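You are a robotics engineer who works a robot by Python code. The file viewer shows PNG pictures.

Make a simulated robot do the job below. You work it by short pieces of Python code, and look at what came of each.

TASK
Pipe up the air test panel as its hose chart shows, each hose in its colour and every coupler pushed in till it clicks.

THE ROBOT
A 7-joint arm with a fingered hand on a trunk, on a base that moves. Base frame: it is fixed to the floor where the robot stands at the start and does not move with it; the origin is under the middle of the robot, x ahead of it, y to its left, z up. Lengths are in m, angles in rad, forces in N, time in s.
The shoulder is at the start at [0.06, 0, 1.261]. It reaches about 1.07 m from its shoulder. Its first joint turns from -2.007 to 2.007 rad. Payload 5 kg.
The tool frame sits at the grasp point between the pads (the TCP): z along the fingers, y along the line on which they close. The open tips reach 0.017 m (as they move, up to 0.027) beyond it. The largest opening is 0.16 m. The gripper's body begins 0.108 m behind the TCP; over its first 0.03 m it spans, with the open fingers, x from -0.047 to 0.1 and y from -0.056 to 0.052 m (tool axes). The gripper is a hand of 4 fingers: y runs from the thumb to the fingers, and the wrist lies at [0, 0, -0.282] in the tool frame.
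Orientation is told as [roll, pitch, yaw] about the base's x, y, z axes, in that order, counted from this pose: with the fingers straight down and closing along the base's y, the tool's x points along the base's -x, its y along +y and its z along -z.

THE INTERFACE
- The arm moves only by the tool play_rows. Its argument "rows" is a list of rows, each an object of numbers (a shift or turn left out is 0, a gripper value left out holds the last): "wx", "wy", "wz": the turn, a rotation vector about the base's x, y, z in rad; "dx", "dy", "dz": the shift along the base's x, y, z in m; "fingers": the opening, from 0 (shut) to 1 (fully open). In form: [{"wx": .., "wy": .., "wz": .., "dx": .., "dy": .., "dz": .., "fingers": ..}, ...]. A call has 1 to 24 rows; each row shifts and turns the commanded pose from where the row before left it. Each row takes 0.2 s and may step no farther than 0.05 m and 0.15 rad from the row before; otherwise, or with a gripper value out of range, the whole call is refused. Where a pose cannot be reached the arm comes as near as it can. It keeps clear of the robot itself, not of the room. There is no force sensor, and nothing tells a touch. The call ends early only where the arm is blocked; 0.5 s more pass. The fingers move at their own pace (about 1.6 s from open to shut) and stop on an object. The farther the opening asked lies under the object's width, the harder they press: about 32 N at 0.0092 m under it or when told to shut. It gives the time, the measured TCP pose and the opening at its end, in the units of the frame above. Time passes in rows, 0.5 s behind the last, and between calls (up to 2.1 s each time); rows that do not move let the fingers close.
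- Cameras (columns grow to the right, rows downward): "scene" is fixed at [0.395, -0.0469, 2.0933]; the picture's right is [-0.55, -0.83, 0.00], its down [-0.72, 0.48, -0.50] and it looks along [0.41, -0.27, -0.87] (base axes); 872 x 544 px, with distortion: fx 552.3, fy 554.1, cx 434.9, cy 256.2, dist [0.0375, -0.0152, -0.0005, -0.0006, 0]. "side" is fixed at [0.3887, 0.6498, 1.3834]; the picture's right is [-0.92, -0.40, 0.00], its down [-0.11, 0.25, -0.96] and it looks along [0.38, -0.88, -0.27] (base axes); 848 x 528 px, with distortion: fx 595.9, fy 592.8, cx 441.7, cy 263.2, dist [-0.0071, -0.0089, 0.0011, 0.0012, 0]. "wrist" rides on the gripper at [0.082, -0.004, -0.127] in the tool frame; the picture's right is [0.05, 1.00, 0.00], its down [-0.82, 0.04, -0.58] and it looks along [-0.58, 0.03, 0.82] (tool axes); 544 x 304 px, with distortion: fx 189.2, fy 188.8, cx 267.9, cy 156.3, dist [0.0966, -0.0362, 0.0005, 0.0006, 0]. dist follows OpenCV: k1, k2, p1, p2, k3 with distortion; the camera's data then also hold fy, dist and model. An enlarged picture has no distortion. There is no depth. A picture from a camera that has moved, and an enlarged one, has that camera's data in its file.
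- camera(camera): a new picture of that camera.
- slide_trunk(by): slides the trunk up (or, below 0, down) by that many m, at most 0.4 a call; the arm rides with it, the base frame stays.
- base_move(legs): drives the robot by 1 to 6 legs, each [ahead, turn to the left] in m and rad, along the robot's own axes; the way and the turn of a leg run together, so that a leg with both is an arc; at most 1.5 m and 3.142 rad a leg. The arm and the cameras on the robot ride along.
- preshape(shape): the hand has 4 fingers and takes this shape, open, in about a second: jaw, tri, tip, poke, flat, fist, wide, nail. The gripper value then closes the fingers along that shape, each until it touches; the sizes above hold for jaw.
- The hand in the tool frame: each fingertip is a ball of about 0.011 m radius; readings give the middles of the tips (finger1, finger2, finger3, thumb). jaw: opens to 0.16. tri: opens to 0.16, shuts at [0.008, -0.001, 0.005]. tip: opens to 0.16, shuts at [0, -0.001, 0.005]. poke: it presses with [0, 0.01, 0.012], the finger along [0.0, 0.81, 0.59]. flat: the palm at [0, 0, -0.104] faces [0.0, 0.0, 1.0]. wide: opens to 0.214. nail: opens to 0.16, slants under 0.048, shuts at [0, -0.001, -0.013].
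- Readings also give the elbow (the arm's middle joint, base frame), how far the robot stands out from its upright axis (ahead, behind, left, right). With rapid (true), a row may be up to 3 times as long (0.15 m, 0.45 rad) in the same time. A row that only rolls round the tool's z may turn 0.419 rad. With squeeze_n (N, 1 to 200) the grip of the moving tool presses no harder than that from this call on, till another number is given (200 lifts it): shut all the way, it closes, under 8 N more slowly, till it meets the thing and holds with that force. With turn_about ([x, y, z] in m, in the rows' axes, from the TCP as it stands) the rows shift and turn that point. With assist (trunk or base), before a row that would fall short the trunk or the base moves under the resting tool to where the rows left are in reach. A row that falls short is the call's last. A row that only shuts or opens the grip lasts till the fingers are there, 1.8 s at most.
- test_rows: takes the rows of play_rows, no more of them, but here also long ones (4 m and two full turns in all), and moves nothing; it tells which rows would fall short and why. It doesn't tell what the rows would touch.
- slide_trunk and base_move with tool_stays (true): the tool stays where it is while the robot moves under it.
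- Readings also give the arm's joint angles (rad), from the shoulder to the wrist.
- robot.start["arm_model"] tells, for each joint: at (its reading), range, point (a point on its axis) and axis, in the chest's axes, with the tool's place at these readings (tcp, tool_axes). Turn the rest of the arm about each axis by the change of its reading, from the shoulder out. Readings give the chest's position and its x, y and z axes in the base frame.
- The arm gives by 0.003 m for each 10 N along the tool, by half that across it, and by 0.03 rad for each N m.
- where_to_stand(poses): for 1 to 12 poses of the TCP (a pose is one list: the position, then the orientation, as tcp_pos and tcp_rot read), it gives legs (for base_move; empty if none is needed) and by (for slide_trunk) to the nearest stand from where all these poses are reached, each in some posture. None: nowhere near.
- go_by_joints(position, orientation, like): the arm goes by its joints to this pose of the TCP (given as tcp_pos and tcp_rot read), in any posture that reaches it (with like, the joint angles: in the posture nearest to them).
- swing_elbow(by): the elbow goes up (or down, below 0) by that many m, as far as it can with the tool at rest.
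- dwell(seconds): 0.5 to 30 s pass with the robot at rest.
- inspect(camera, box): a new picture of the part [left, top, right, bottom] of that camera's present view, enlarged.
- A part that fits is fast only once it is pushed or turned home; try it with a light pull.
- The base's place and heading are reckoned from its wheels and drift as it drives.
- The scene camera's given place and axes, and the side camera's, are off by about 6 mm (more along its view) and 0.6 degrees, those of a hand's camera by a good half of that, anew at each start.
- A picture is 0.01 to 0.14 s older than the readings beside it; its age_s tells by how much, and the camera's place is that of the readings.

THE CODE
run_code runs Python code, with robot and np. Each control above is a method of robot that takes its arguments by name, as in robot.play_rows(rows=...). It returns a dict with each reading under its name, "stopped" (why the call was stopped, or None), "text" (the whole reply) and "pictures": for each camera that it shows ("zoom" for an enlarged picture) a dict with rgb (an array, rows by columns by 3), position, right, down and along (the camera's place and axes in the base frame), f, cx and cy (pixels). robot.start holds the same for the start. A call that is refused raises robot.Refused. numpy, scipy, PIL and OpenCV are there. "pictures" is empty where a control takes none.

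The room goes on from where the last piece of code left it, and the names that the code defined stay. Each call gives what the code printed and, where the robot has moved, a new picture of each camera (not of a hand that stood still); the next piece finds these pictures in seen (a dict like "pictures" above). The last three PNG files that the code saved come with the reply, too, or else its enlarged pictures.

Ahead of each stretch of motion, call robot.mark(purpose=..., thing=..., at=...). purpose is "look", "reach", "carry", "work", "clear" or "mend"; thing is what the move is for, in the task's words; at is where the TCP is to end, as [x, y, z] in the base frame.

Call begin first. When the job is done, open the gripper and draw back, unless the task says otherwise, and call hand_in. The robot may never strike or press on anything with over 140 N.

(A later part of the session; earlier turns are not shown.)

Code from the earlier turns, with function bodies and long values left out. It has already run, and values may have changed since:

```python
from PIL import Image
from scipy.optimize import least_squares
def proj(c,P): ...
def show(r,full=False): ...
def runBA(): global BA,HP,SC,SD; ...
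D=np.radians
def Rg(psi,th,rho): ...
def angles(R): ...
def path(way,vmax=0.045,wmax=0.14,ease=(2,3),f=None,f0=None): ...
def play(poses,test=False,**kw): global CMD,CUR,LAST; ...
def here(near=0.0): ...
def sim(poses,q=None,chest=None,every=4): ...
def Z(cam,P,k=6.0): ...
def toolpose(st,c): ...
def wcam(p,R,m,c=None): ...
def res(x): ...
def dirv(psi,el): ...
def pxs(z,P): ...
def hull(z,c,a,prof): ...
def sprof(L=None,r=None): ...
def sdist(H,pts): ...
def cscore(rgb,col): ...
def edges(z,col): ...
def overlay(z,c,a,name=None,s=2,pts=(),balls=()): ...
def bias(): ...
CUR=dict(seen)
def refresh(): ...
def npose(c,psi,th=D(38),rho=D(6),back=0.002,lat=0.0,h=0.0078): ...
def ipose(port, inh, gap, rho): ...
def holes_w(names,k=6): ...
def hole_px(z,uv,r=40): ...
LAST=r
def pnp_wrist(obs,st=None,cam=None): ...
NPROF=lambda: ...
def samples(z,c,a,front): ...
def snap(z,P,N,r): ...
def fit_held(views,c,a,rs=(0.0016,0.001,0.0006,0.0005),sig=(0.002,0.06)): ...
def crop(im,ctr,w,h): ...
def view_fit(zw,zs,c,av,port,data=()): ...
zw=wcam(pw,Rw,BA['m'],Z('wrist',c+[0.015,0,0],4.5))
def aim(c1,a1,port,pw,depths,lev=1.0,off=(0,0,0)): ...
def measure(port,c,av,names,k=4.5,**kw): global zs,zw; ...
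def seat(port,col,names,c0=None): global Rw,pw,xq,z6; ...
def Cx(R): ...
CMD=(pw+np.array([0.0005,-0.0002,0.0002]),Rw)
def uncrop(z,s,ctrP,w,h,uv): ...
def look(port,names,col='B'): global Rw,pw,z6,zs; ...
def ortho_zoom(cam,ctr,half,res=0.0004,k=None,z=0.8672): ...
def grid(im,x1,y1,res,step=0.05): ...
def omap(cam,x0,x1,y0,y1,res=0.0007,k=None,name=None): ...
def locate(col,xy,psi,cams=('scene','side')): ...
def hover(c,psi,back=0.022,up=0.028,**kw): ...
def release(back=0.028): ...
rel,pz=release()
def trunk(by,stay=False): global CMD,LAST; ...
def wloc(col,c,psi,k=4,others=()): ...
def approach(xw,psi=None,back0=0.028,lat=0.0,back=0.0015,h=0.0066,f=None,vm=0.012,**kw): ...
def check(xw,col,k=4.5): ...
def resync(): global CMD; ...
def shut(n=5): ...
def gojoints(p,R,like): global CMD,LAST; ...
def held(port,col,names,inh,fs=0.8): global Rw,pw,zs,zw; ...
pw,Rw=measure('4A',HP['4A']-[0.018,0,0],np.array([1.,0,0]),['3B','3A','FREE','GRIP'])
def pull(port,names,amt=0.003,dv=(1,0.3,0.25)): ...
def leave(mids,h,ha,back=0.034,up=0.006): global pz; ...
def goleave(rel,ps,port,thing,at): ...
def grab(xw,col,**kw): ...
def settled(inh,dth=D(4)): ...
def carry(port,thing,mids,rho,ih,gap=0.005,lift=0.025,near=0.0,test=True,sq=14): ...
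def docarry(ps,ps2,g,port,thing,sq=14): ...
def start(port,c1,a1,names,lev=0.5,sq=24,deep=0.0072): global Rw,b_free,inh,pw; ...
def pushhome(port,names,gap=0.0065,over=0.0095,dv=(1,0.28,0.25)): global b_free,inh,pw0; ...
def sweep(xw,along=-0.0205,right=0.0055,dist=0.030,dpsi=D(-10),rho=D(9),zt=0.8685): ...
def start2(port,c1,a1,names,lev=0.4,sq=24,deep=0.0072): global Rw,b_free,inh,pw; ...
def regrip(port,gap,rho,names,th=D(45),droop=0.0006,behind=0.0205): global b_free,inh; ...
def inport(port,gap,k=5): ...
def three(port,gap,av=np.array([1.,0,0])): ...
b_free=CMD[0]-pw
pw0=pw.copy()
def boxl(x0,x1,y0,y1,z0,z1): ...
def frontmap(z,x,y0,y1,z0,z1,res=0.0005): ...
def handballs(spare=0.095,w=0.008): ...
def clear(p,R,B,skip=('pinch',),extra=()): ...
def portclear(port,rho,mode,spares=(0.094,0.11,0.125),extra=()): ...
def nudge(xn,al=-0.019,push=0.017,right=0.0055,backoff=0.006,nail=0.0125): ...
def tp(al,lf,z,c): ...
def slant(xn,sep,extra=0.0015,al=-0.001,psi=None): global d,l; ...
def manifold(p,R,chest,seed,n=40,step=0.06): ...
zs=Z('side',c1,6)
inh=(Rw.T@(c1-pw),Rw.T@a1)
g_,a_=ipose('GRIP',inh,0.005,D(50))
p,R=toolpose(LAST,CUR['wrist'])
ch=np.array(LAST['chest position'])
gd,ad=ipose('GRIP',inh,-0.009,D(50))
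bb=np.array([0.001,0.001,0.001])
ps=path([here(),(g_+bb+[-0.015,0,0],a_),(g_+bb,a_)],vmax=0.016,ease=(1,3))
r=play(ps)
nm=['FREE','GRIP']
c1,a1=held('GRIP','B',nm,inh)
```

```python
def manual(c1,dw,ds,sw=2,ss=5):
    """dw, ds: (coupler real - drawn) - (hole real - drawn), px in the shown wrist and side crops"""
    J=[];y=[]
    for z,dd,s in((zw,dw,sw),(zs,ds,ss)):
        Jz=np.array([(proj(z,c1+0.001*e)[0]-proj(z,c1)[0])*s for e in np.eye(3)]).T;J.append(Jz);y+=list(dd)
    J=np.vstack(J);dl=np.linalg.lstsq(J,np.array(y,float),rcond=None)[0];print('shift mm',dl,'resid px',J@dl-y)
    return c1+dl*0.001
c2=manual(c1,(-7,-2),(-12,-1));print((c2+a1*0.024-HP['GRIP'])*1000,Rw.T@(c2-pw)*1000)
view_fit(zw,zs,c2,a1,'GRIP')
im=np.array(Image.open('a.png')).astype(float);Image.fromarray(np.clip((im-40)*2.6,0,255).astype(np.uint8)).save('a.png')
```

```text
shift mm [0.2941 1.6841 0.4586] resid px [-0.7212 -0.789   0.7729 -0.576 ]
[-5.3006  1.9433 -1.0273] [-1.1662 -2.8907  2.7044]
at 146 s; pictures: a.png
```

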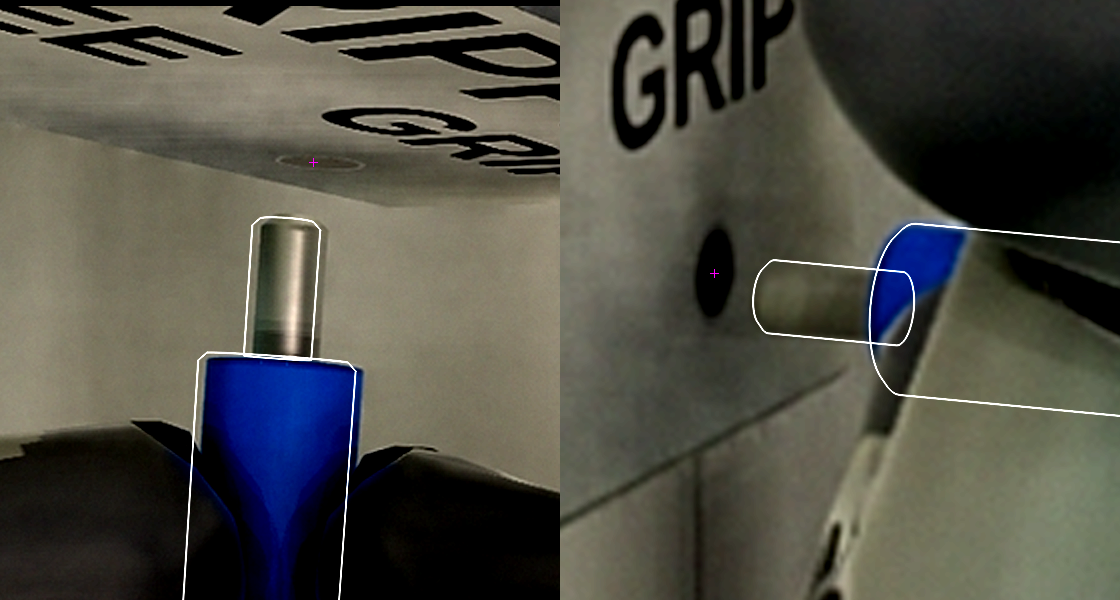

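```python
inh=(Rw.T@(c2-pw),Rw.T@a1);inh[0][1]=-0.0022
ps=aim(c2,a1,'GRIP',pw,[-0.0018],lev=0.0)
robot.mark(purpose='work',thing='hose coupler into port GRIP',at=(ps[-1][0]+[0.01,0,0]).tolist())
r=play([((CMD[0]+ps[0][0])/2,ps[0][1],None)]+ps);show(r)
def peek(port,boost=2.2):
    global pw,Rw,zw,zs
    refresh();pw,Rw=toolpose(LAST,CUR['wrist']);c=pw+Rw@inh[0];av=Rw@inh[1]
    zw=wcam(pw,Rw,BA['m'],Z('wrist',c+[0.015,0,0],4.5));zs=Z('side',c+[0.02,0,0],6)
    for z in(zw,zs): z['rgb']=np.clip((z['rgb'].astype(float)-25)*boost,0,255).astype(np.uint8)
    print('tip-hole mm',(c+av*0.024-HP[port])*1000,'axis',av,'cmd-meas',(CMD[0]-pw)*1000)
    view_fit(zw,zs,c,av,port);return c,av
c1,a1=peek('GRIP')
```

```text
t 147.2 stop None tcp [ 0.9227 -0.6516  1.0678] rot [ 0.924  0.301 -2.729] w 0.0036
 tips [[0.0297, 0.0953, 0.004], [-0.0001, 0.0116, -0.0117], [-0.0299, 0.0931, 0.0039], [-0.0005, -0.0173, -0.0123]]
 q [0.356, 1.375, -0.789, 1.019, -1.236, -0.213, 2.538] elbow [0.6048, -0.1578, 1.401] chest [0.1919, 0.0009, 1.3526]
tip-hole mm [-1.4432 -1.1922 -0.0206] axis [ 1.     -0.0032 -0.0018] cmd-meas [ 1.2987 -0.1094  1.5545]
at 147 s; pictures: scene, wrist, side, a.png
```

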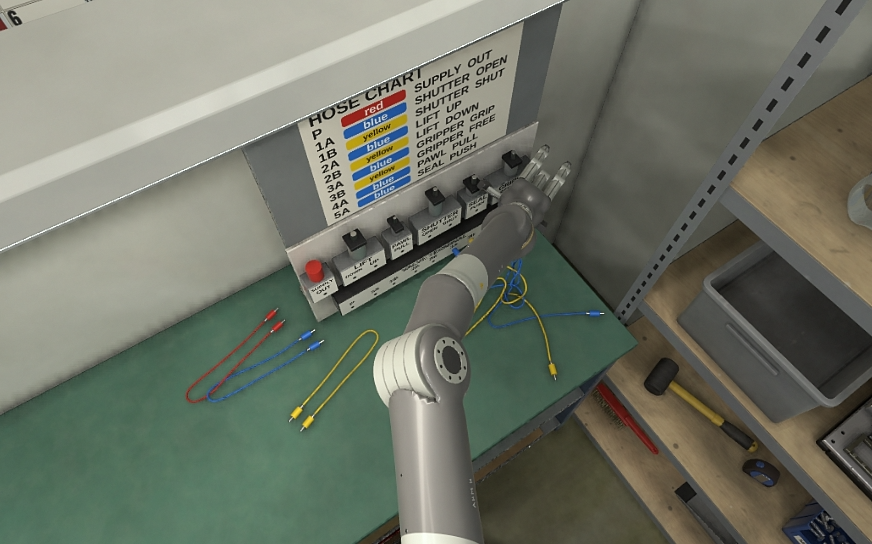

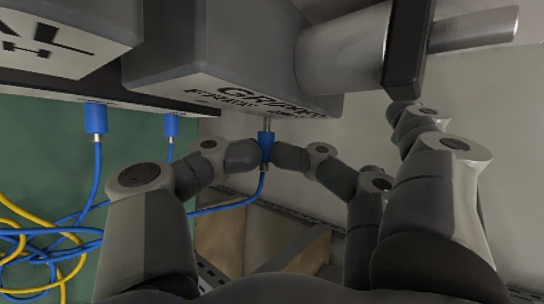

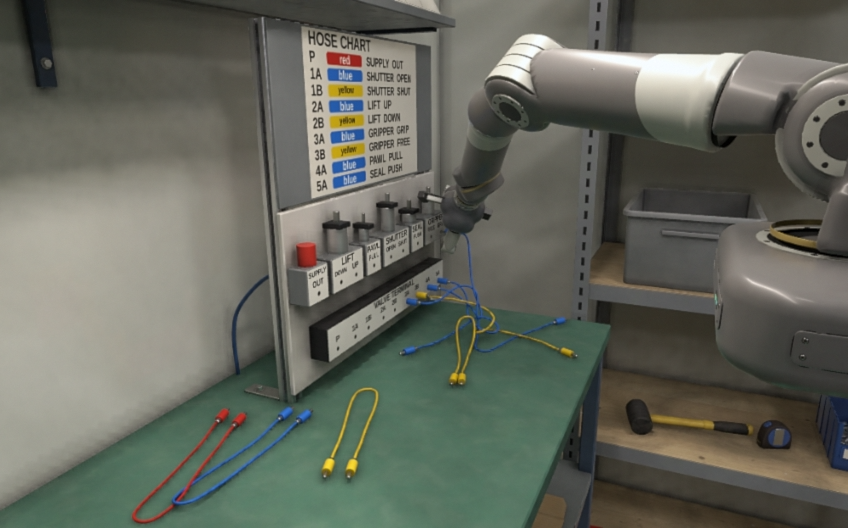

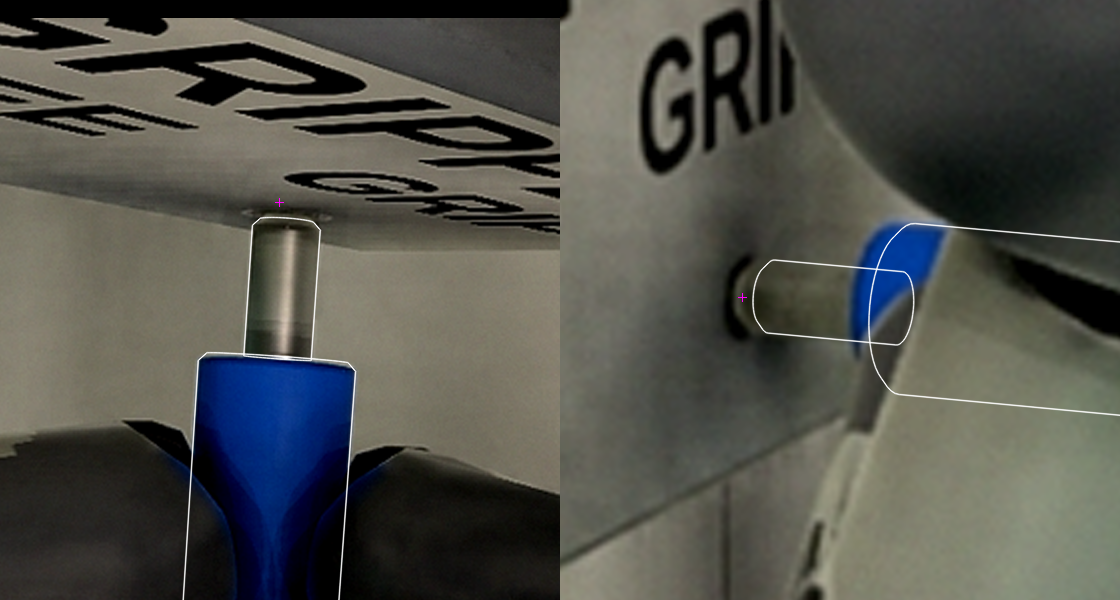

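```python
p0,R0c=CMD;dv=np.array([1,0.03,0.03])
r=play([(p0+k*dv,R0c,None) for k in(0.0015,0.003)])
r=play([(p0+k*dv,R0c,None) for k in(0.0058,0.0082)],squeeze_n=16);show(r)
c1,a1=peek('GRIP')
```

```text
t 148.9 stop None tcp [ 0.9291 -0.6508  1.0675] rot [ 0.924  0.299 -2.729] w 0.0031
 tips [[0.0297, 0.0953, 0.004], [-0.0001, 0.0116, -0.0117], [-0.0299, 0.0931, 0.0039], [-0.0005, -0.0173, -0.0123]]
 q [0.37, 1.379, -0.768, 0.984, -1.374, -0.194, 2.653] elbow [0.6001, -0.1628, 1.397] chest [0.1917, 0.0011, 1.3526]
tip-hole mm [ 5.5001 -1.1714 -0.2075] axis [ 1.     -0.003  -0.0031] cmd-meas [2.5507 0.1183 1.9553]
at 149 s; pictures: scene, wrist, side, a.png
```

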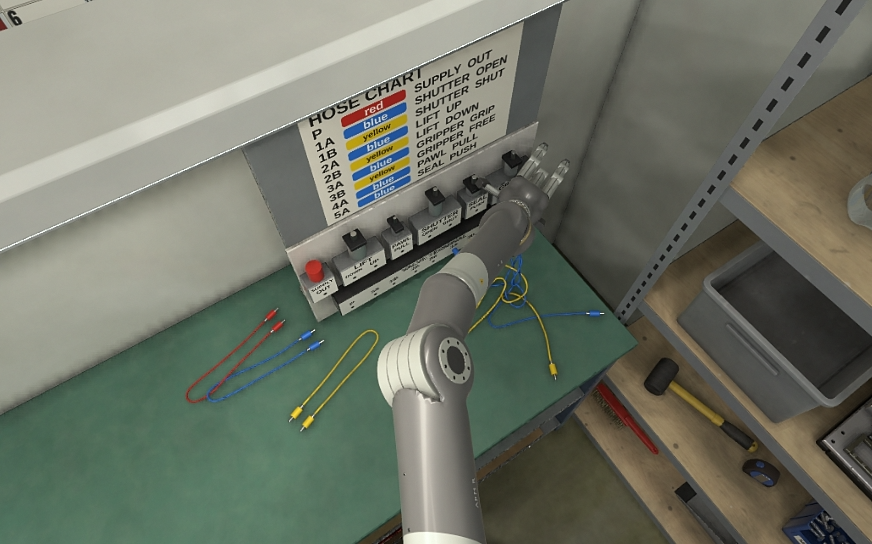

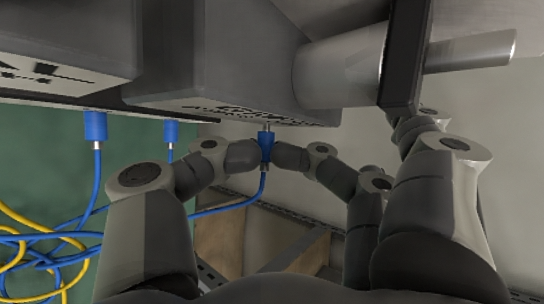

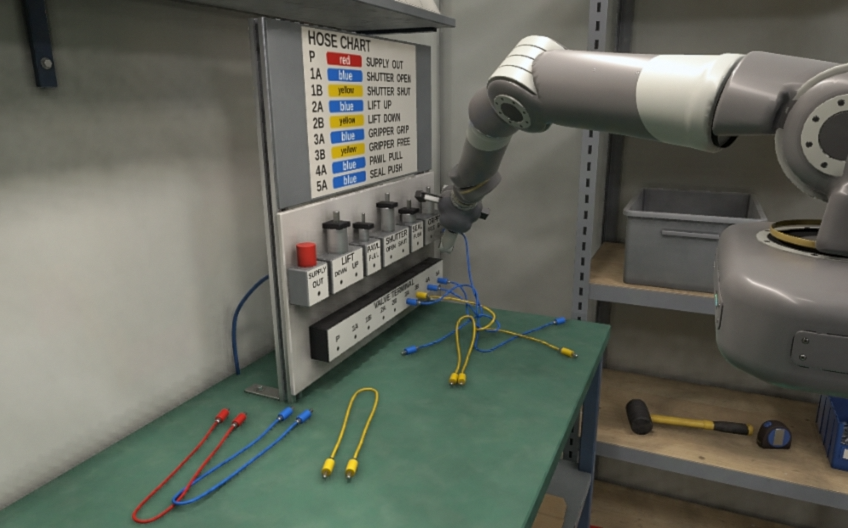

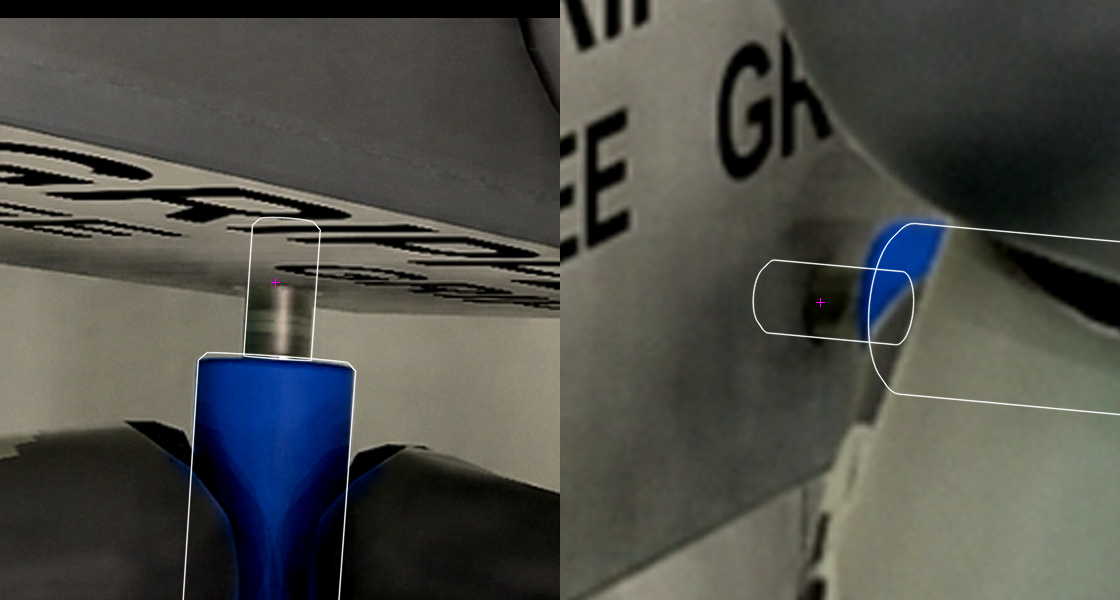

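```python
def fit_port(port,col,gap,cams=('wrist','side','scene'),pr=0.0004,showit=True):
    piv=HP[port]+[0.003,0,0];c=piv-[gap+0.015,0,0]
    V=[wcam(pw,Rw,BA['m'],Z('wrist',c,5)) if k=='wrist' else Z(k,c,6) for k in cams]
    E=[edges(z,col) for z in V];sc=[((c-z['position'])@z['along'])/z['f'] for z in V]
    x=np.r_[gap,0,0,np.zeros(2*len(V))]
    def geo(x): a=dirv(x[1],x[2]);return piv-a*(x[0]+0.015),a
    def dist(x,i,e):
        cc,a=geo(x);return sdist(hull(V[i],cc,a,sprof()),e-x[3+2*i:5+2*i]/sc[i])*sc[i]
    t=dist(x,0,np.array([[-1e4,-1e4]]));sg=np.sign(t[0])
    for gin,gout in((0.002,0.003),(0.001,0.002),(0.0005,0.0012),(0.0003,0.001)):
        sel=[]
        for i,e in enumerate(E):
            if len(e)==0: sel.append(e);continue
            dd=sg*dist(x,i,e);sel.append(e[(dd>-gin)&(dd<gout)])
        def f(x):
            r=[]
            for i,e in enumerate(sel):
                if len(e)>5:
                    dd=sg*dist(x,i,e)/0.00015;dd=np.where(dd<0,-np.sqrt(2*np.log1p(dd**2/2)),dd);r.append(dd*np.sqrt(20/max(len(e),60)))
            return np.concatenate(r+[x[3:]/pr])
        x=least_squares(f,x,x_scale=np.r_[.001,.03,.03,[.001]*(2*len(V))],max_nfev=30).x
    cc,a=geo(x)
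    T=np.array(LAST['fingertips']);mid=pw+Rw@((T[1]+T[3])/2);e=mid-cc;u=np.cross(Rw[:,1],[1,0,0])
    e=e-a*(e@a)
    print('gap %.1f yaw %.1f pitch %.1f | pinch-axis up %.1f y %.1f | pinch-hole'%(x[0]*1000,*np.degrees(x[1:3]),e@u*1000,e@Rw[:,1]*1000),(mid-HP[port])*1000,'nuis',x[3:]*1000,[len(s) for s in sel])
    if showit:
        ims=[]
        for i,z in enumerate(V):
            z=dict(z);z['cx']+=x[3+2*i]/sc[i];z['cy']+=x[4+2*i]/sc[i];s=int(round(sc[i]/0.000075));z['rgb']=np.clip((z['rgb'].astype(float)-10)*1.5,0,255).astype(np.uint8)
            ims.append(crop(overlay(z,cc,a,None,s,pts=[HP[port]]),pxs(z,cc)[0]*s,480,560))
        Image.fromarray(np.hstack(ims)).save('a.png')
    return x[0],a,e
def pose_now(names=()):
    global pw,Rw
    refresh()
    if names: pw,Rw,s=pnp_wrist(holes_w(names))
    else: pw,Rw=toolpose(LAST,CUR['wrist'])
    print('cmd-meas',(CMD[0]-pw)*1000)
PIN=np.array([0,-0.0012,-0.0136])
def swing(port,gap,rho,b,th=D(45),droop=0.001,behind=0.0195,o=0.020):
    a=np.array([0,th,rho]);Rr=Rg(*a);g=HP[port]+[-gap-behind,0,-droop]-Rr@PIN+b;o=o/0.16
    ps=[(CMD[0]-[0.0008,0,0],CMD[1],o)]+path([here(),(g,a)],vmax=0.007,wmax=0.10,ease=(1,1),f=o)
    return ps
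ps=swing('GRIP',0.0061,D(47),np.array([0.0003,0,0.001]));sim(ps,every=2)
print([round(clear(p,R,handballs(0.12))[0]*1000) for p,R,f in ps])
r=play(ps);show(r)
pose_now(['FREE']);gp,av,e=fit_port('GRIP','B',0.0061)
```

```text
0 [ 0.37  1.39 -0.77  0.97 -1.44 -0.19  2.72] 0.0 elbow [ 0.6  -0.16  1.4 ] wrist [ 0.8  -0.46  1.23]
2 [ 0.39  1.42 -0.83  1.01 -0.77 -0.4   2.22] 0.0001 elbow [ 0.6  -0.17  1.39] wrist [ 0.76 -0.49  1.22]
4 [ 0.45  1.45 -0.82  1.   -0.53 -0.61  2.12] 0.0 elbow [ 0.59 -0.19  1.37] wrist [ 0.73 -0.51  1.19]
[6, 13, 24, 33, 35]
t 151.2 stop None tcp [ 0.9323 -0.659   1.0577] rot [ 0.989  0.502 -2.511] w 0.0202
 tips [[0.0299, 0.1252, -0.015], [-0.0007, 0.0194, -0.0119], [-0.0306, 0.1249, -0.0153], [-0.0004, -0.0233, -0.0136]]
 q [0.452, 1.436, -0.801, 1.009, -0.524, -0.606, 2.086] elbow [0.5904, -0.1945, 1.3772] chest [0.1919, 0.0005, 1.3516]
FREE [5.  4.7] | 
cmd-meas [ 0.1439 -0.2366  0.8477]
gap 5.9 yaw -1.9 pitch 4.0 | pinch-axis up -0.7 y 0.5 | pinch-hole [-25.2117   0.0572  -2.0861] nuis [ 0.0611  0.2426 -0.1219 -0.0905 -0.2752  0.1671] [446, 114, 80]
at 151 s; pictures: scene, wrist, side, a.png
```

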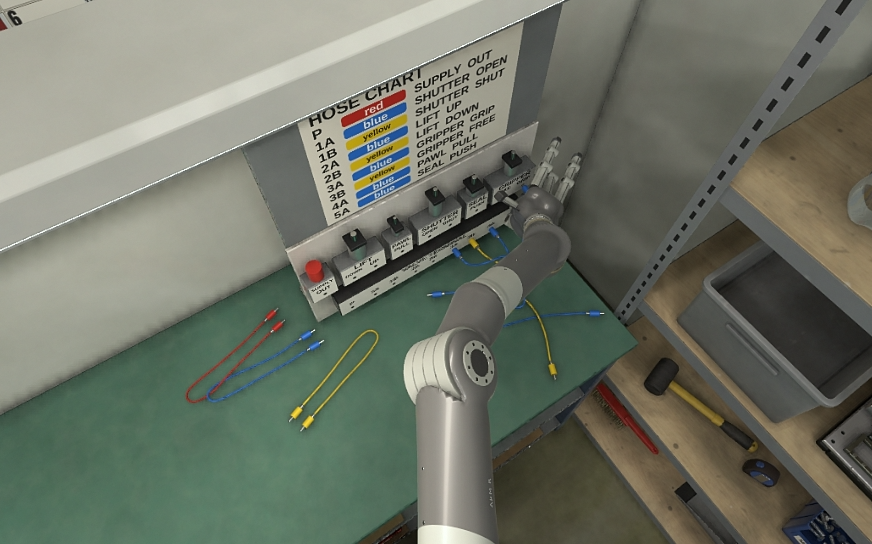

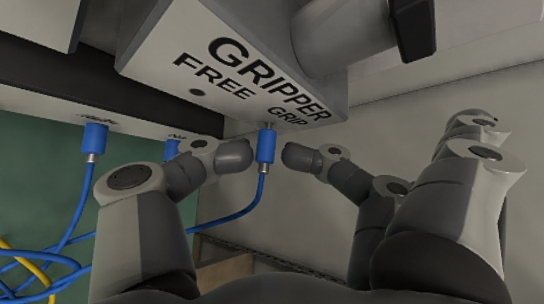

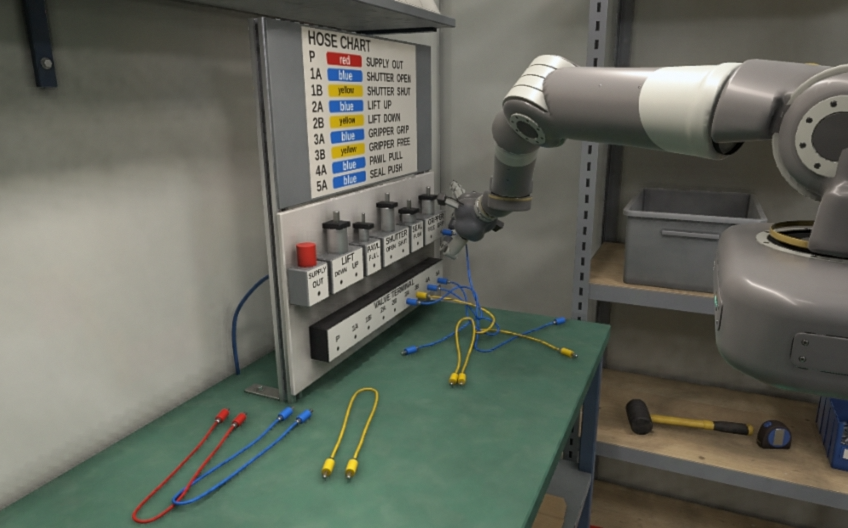

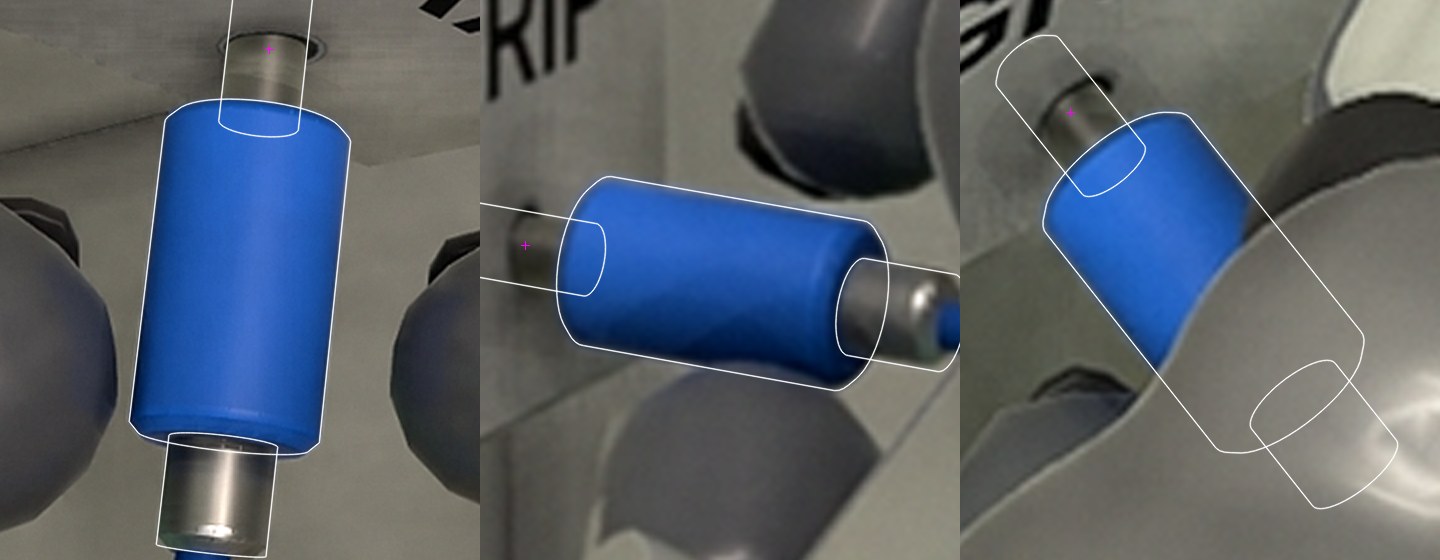

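```python
def padgrip(port,col,gp,av,e,names,upb=0.0003):
    global b_free
    u=np.cross(Rw[:,1],[1,0,0]);b_free=CMD[0]-pw
    g1=CMD[0]-(e@u-upb)*u-0.5*(e@Rw[:,1])*Rw[:,1]
    lev=av*(gp+0.0225);lev[0]=0.0008
    g2=g1+lev-0.5*(e@Rw[:,1])*Rw[:,1]
    r=play([(g1,CMD[1],0.0),(g1,CMD[1],0.0),(g2,CMD[1],None)] if np.linalg.norm(g1-CMD[0])>0.0003 else [(CMD[0],CMD[1],0.0),(g2,CMD[1],None)],squeeze_n=200);show(r)
    pose_now(names);return fit_port(port,col,gp)
gp,av,e=padgrip('GRIP','B',gp,av,e,['FREE'])
```

```text
t 152.3 stop None tcp [ 0.9321 -0.6593  1.0584] rot [ 0.991  0.502 -2.51 ] w 0.0099
 tips [[0.0306, 0.1187, -0.0101], [0.0008, 0.0124, -0.0131], [-0.0299, 0.1178, -0.009], [-0.0005, -0.017, -0.0159]]
 q [0.452, 1.435, -0.801, 1.011, -0.524, -0.607, 2.086] elbow [0.5861, -0.1941, 1.3761] chest [0.1923, 0.0003, 1.3515]
FREE [ 5.9 13.1] | 
cmd-meas [0.3919 0.4425 2.409 ]
gap 6.8 yaw -5.8 pitch -3.8 | pinch-axis up -2.9 y -0.5 | pinch-hole [-25.4019   1.0512  -0.4431] nuis [ 0.384   0.1513 -0.0555  0.0189  0.0963 -0.2667] [294, 105, 80]
at 153 s; pictures: scene, wrist, side, a.png
```

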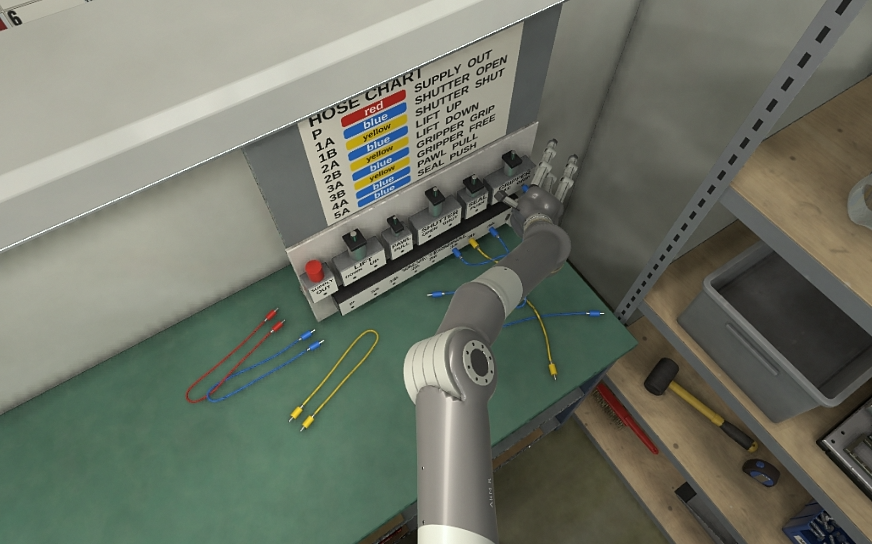

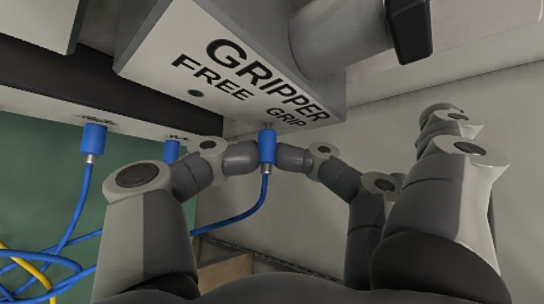

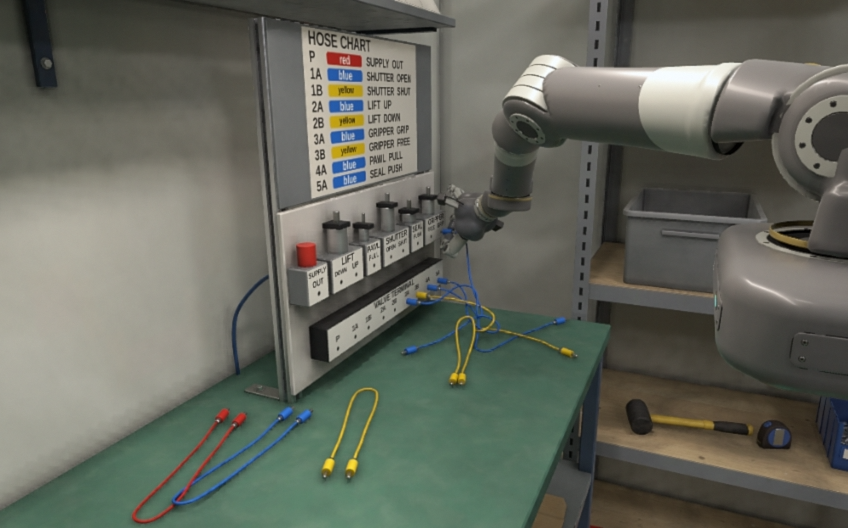

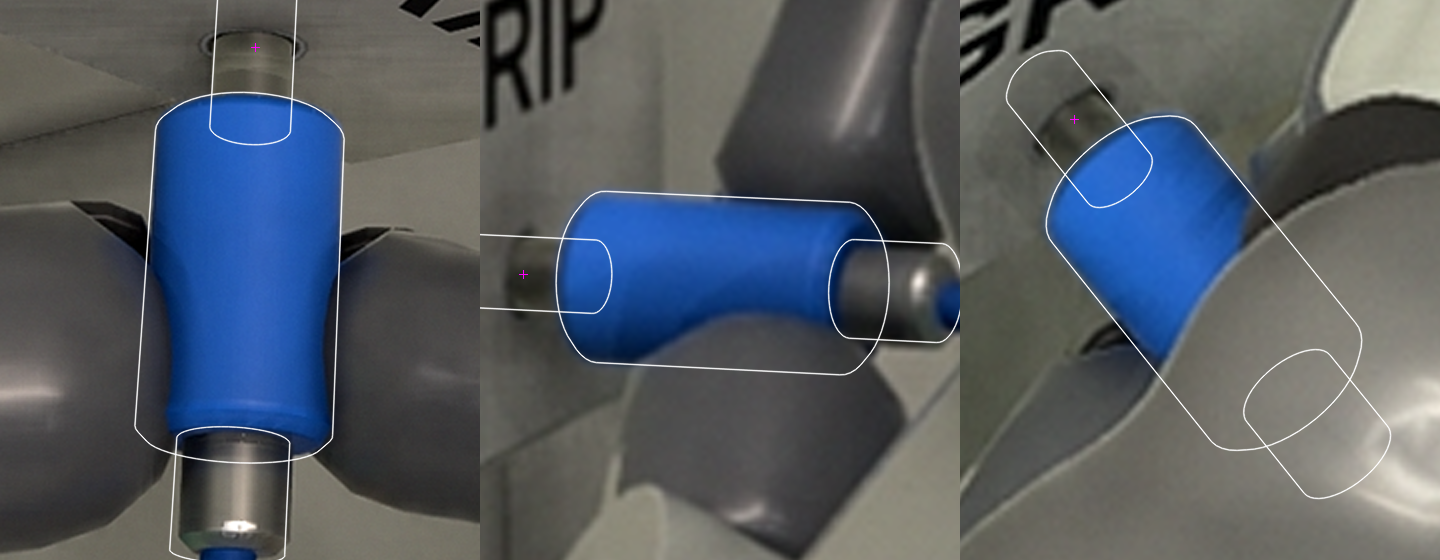

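```python
def square(port,col,gp,av,names,k=1.0,fwd=0.001):
    lev=k*av*(gp+0.0215);lev[0]=fwd
    r=play([(CMD[0]+lev,CMD[1],None)]);print(lev*1000,r['width'],r['fingertips'])
    pose_now(names);return fit_port(port,col,gp)
gp,av,e=square('GRIP','B',gp,av,['FREE'],k=1.0)
```

```text
[ 1.     -2.8538 -1.8552] 0.0085 [[0.0299, 0.099, 0.003], [0.0008, 0.0124, -0.0131], [-0.0306, 0.0963, 0.0049], [-0.0005, -0.017, -0.0159]]
FREE [ 6.4 18.4] | 
cmd-meas [ 1.615  -0.8742  0.7249]
gap 6.7 yaw -1.3 pitch -1.9 | pinch-axis up -1.9 y -0.4 | pinch-hole [-25.631   -0.4983  -0.6043] nuis [ 0.6741  0.2672 -0.1144 -0.052   0.049  -0.3334] [311, 106, 81]
at 153 s; pictures: scene, wrist, side, a.png
```

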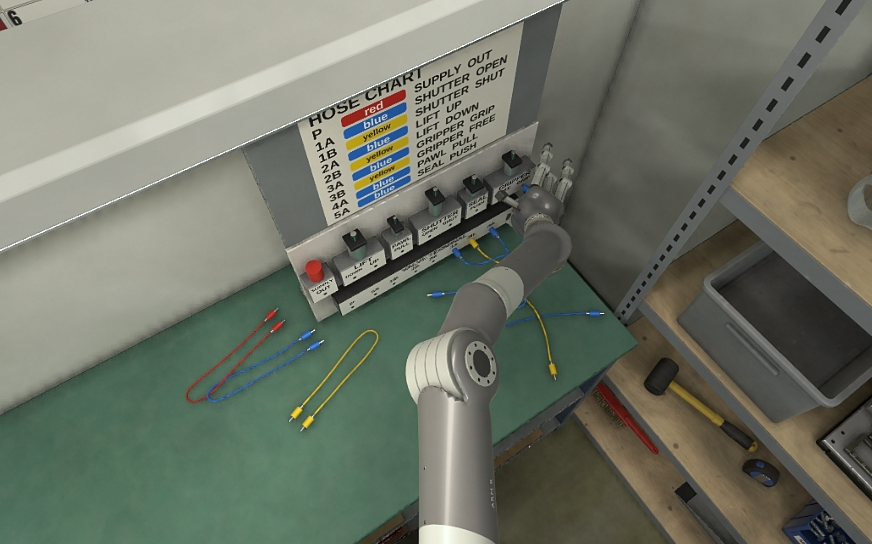

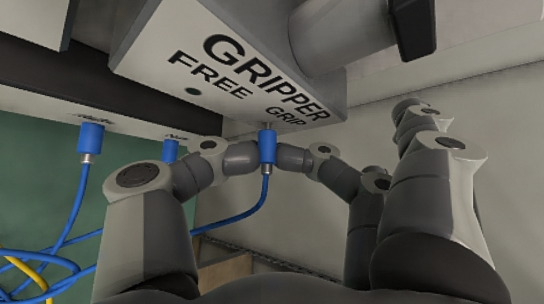

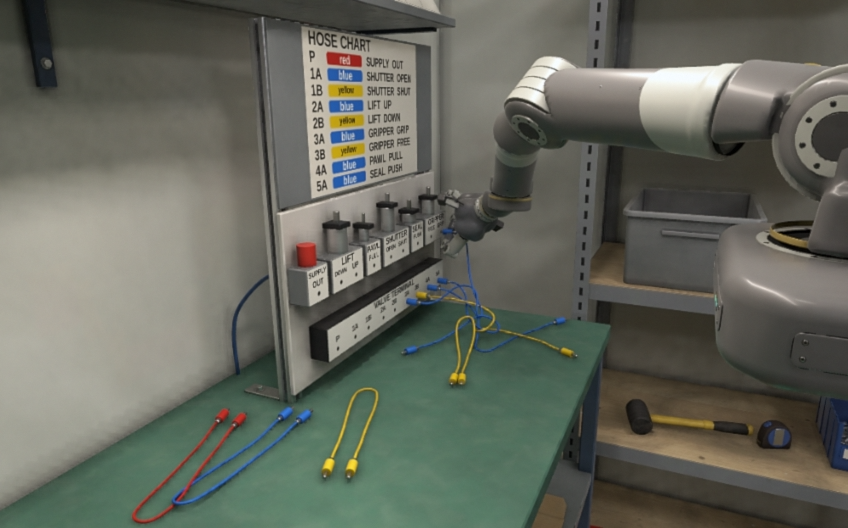

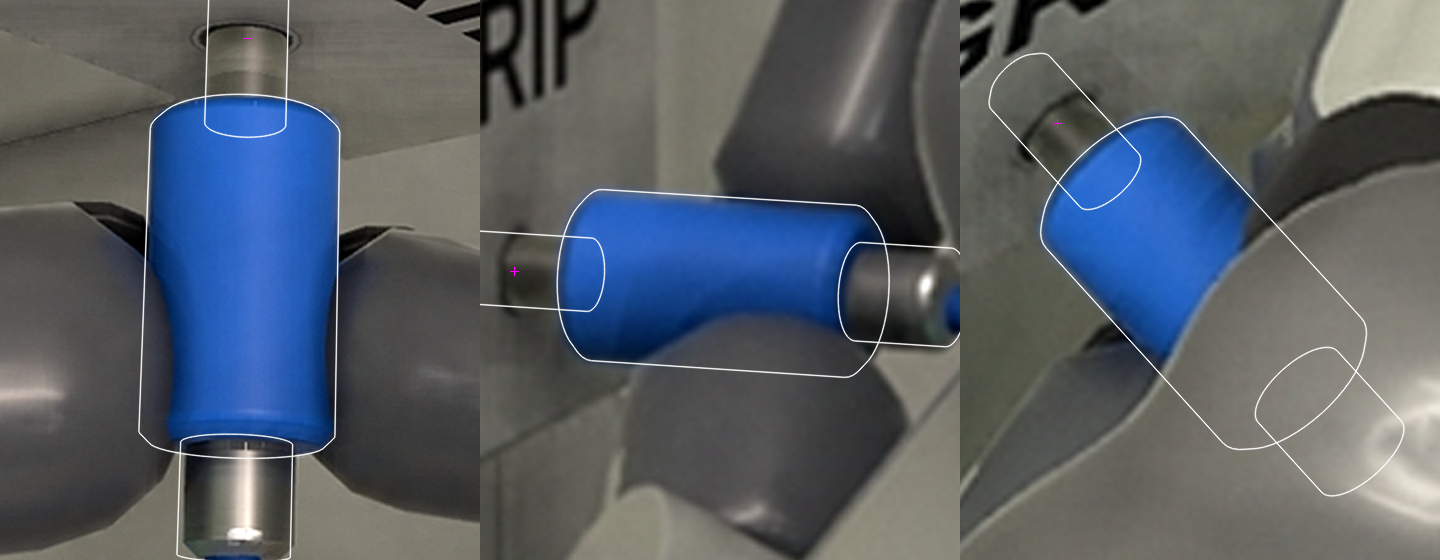

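```python
def push(port,col,gp,av,names,over=0.005,dv=(1,0.1,0.05),k=0.8):
    global pw0
    lev=k*av*(gp+0.0215);lev[0]=0;p0=CMD[0]+lev;R0c=CMD[1];pw0=pw.copy();dv=np.array(dv);T_=gp+over-0.001
    robot.mark(purpose='work',thing='hose coupler into port '+port,at=(p0+[gp,0,0]).tolist())
    r=play([(p0+f*T_*dv,R0c,None) for f in(0.2,0.5,0.78,1.0)]);show(r)
    pose_now(names);mv=pw-pw0;print('hand moved',mv*1000)
    return fit_port(port,col,max(0,gp-mv[0]+0.0005))
gp,av,e=push('GRIP','B',gp,av,['FREE'],over=0.006)
```

```text
t 154.4 stop None tcp [ 0.9364 -0.6624  1.0572] rot [ 0.992  0.503 -2.512] w 0.0101
 tips [[0.0303, 0.0985, 0.0038], [-0.0004, 0.0132, -0.0139], [-0.0298, 0.0948, 0.0056], [-0.0001, -0.0162, -0.0166]]
 q [0.469, 1.452, -0.792, 0.963, -0.559, -0.578, 2.103] elbow [0.5836, -0.2024, 1.371] chest [0.1912, -0.0009, 1.3505]
FREE [1.2 6.3] | 
cmd-meas [9.948  1.0286 1.0597]
hand moved [ 3.4069 -1.2285 -0.4968]
gap 4.4 yaw 1.4 pitch -2.0 | pinch-axis up -1.9 y 0.0 | pinch-hole [-23.0189  -2.0496  -0.3681] nuis [ 0.6307  0.2392 -0.1296 -0.1642  0.0136 -0.2983] [318, 106, 77]
at 154 s; pictures: scene, wrist, side, a.png
```

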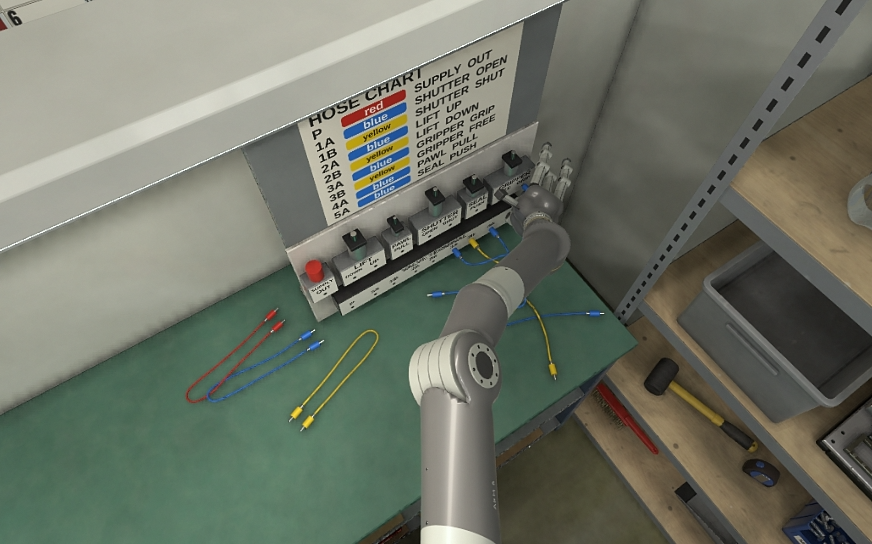

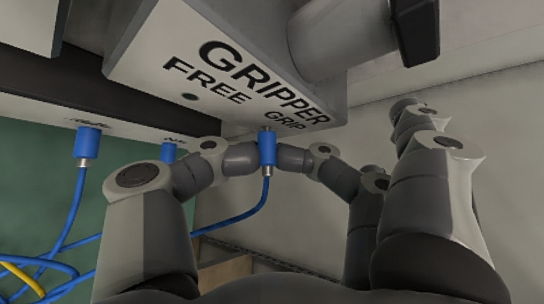

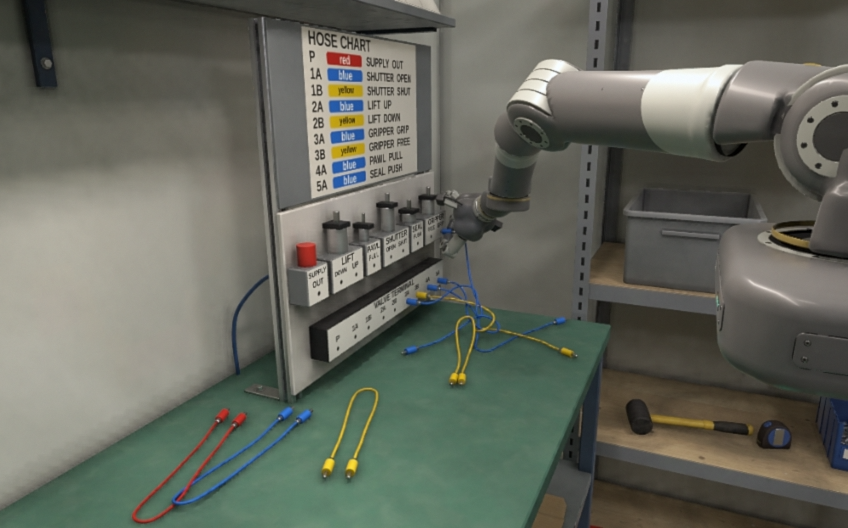

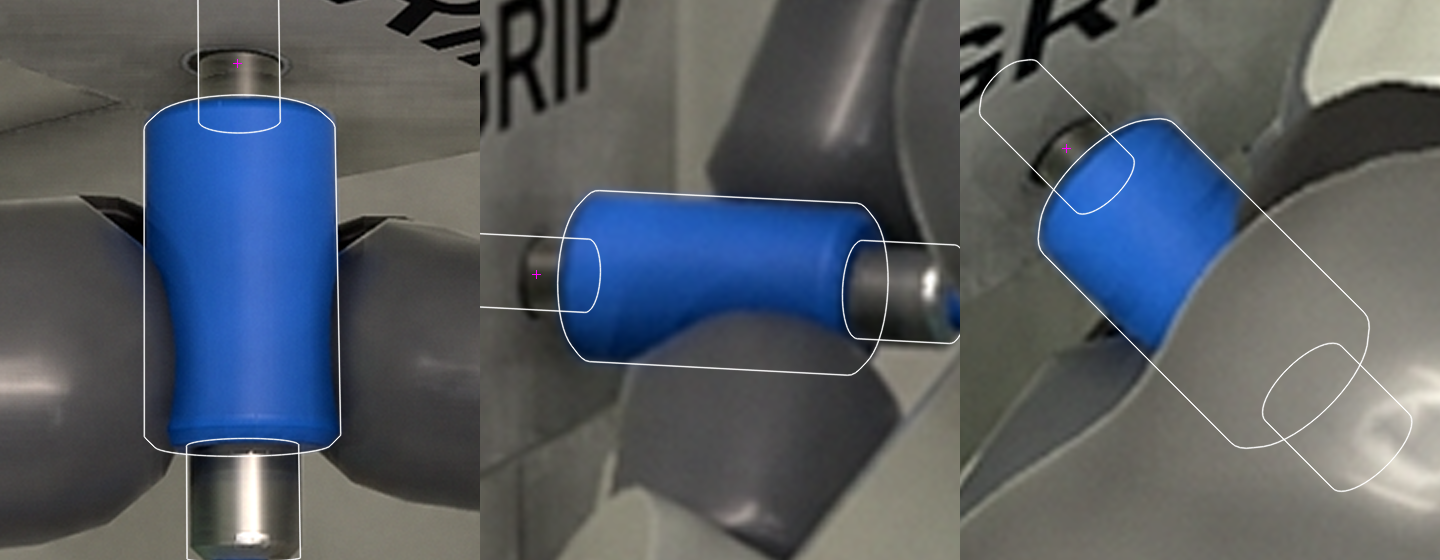

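```python
def more(port,col,gp,av,names,amt=0.003,k=1.6,dv=(1,0.15,0.05)):
    lev=k*av*(gp+0.0215);lev[0]=0;p0=CMD[0]+lev;R0c=CMD[1];pw0=pw.copy();dv=np.array(dv)
    r=play([(p0+f*amt*dv,R0c,None) for f in(0.3,1.0)]);show(r)
    pose_now(names);mv=pw-pw0;print('hand moved',mv*1000)
    return fit_port(port,col,max(0,gp-mv[0]))
gp,av,e=more('GRIP','B',gp,av,['FREE'])
```

```text
t 155.2 stop None tcp [ 0.9411 -0.6623  1.0571] rot [ 0.994  0.505 -2.511] w 0.0097
 tips [[0.0311, 0.0954, 0.0052], [-0.0004, 0.0132, -0.0139], [-0.0298, 0.0933, 0.0052], [0.0002, -0.0157, -0.0161]]
 q [0.471, 1.457, -0.791, 0.948, -0.562, -0.567, 2.107] elbow [0.5831, -0.1976, 1.3661] chest [0.1914, -0.0011, 1.3506]
FREE [7.3 6.7] | 
cmd-meas [8.3193 2.0907 0.4434]
hand moved [ 4.6287  0.3756 -0.6675]
gap -0.3 yaw 0.9 pitch -0.6 | pinch-axis up -1.9 y 0.2 | pinch-hole [-18.1256  -1.8972  -0.9288] nuis [ 0.6445  0.2323 -0.0709 -0.2488 -0.0508 -0.1769] [303, 109, 75]
at 155 s; pictures: scene, wrist, side, a.png
```

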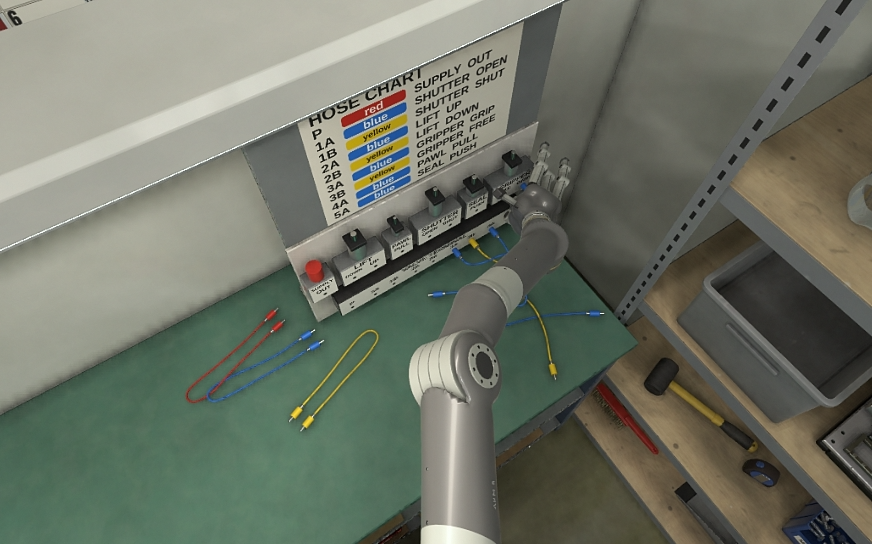

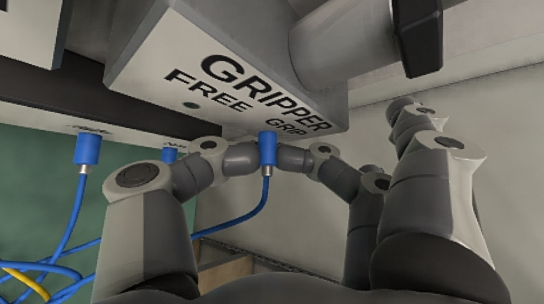

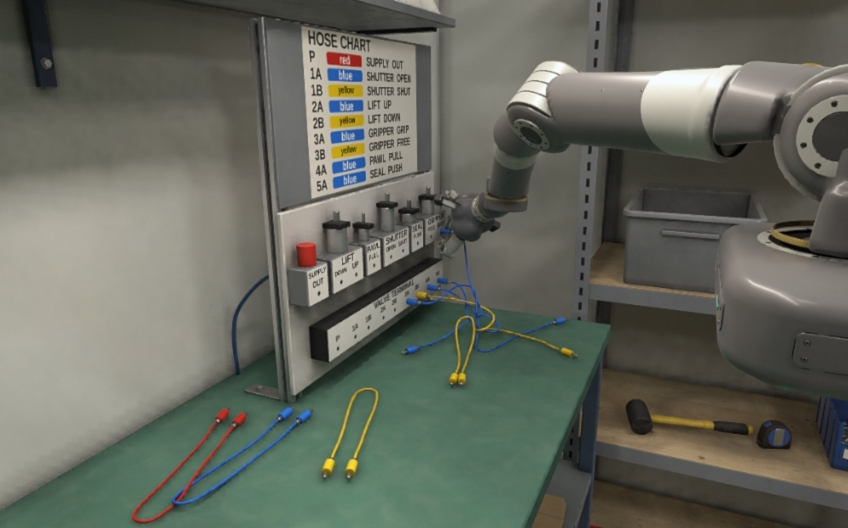

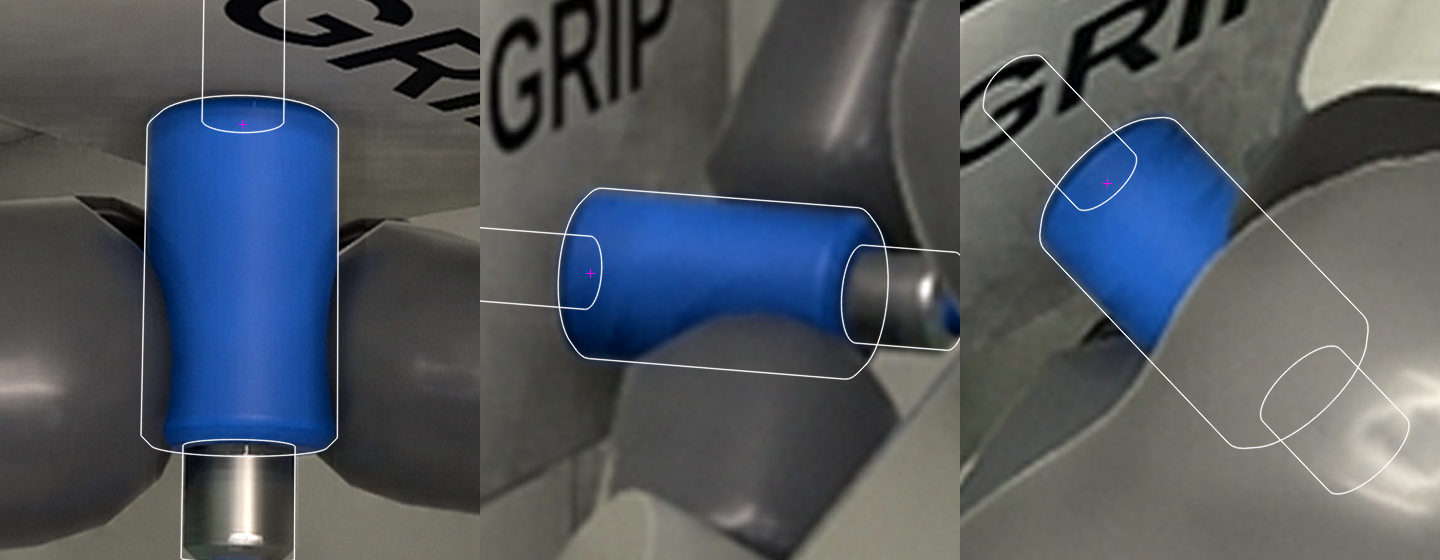

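```python
def tug(port,col,names,amt=0.003,dv=(1,0.15,0.05)):
    global pz
    p0,R0c=CMD;pz=pw+np.clip(b_free,-0.001,0.001)*np.array([0.3,1,1])+[-0.0013,0,0]
    robot.mark(purpose='work',thing='light pull on the coupler in '+port,at=pz.tolist())
    r=play([((p0+pz)/2,R0c,None),(pz,R0c,None),(pz-amt*np.array(dv),R0c,None)]);show(r)
    pose_now(names);return fit_port(port,col,0.0)
gp,av,e=tug('GRIP','B',['FREE'])
xc=locate('Y',(0.798,0.019),D(112)) if False else np.array([0.798,0.019,0.8674,D(112)])
rel,ps=leave([([0.82,-0.52,1.09],[25,48,35]),([0.77,-0.25,1.10],[70,58,15])],np.array([0.78,-0.02,1.07]),D(np.array([105.,66,6])))
q=sim(ps,every=4)
```

```text
t 156.2 stop None tcp [ 0.939  -0.66    1.0574] rot [ 0.985  0.504 -2.507] w 0.0075
 tips [[0.0311, 0.0954, 0.0052], [-0.0005, 0.0129, -0.0137], [-0.0298, 0.0933, 0.0052], [0.0003, -0.017, -0.0145]]
 q [0.473, 1.443, -0.784, 0.967, -0.567, -0.583, 2.105] elbow [0.5832, -0.2016, 1.3731] chest [0.1916, -0.0005, 1.3499]
FREE [ 4.5 11.1] | 
cmd-meas [-2.7045 -1.9299  0.1765]
gap -0.2 yaw -0.8 pitch -0.5 | pinch-axis up -1.7 y -0.4 | pinch-hole [-19.0733  -0.6773  -1.3334] nuis [ 0.48    0.1807 -0.0426 -0.1912 -0.015  -0.187 ] [316, 111, 81]
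0 [ 0.45  1.41 -0.79  1.04 -0.52 -0.63  2.07] 0.0 elbow [ 0.59 -0.19  1.38] wrist [ 0.72 -0.51  1.2 ]
4 [ 0.51  1.14 -0.7   1.5  -0.67 -1.26  2.1 ] 0.0 elbow [ 0.56 -0.2   1.48] wrist [ 0.6  -0.51  1.24]
8 [ 0.58  1.06 -0.6   1.55 -0.98 -1.72  2.27] 0.0 elbow [ 0.54 -0.21  1.51] wrist [ 0.58 -0.51  1.25]
12 [ 0.48  1.06 -0.49  1.51 -1.21 -2.    2.43] 0.0 elbow [ 0.56 -0.18  1.51] wrist [ 0.67 -0.45  1.24]
16 [ 0.28  1.15 -0.34  1.37 -1.34 -2.13  2.57] 0.0 elbow [ 0.6  -0.12  1.47] wrist [ 0.81 -0.31  1.2 ]
18 [ 0.25  1.18 -0.3   1.32 -1.36 -2.15  2.61] 0.0 elbow [ 0.61 -0.1   1.46] wrist [ 0.84 -0.27  1.18]
at 156 s; pictures: scene, wrist, side, a.png
```

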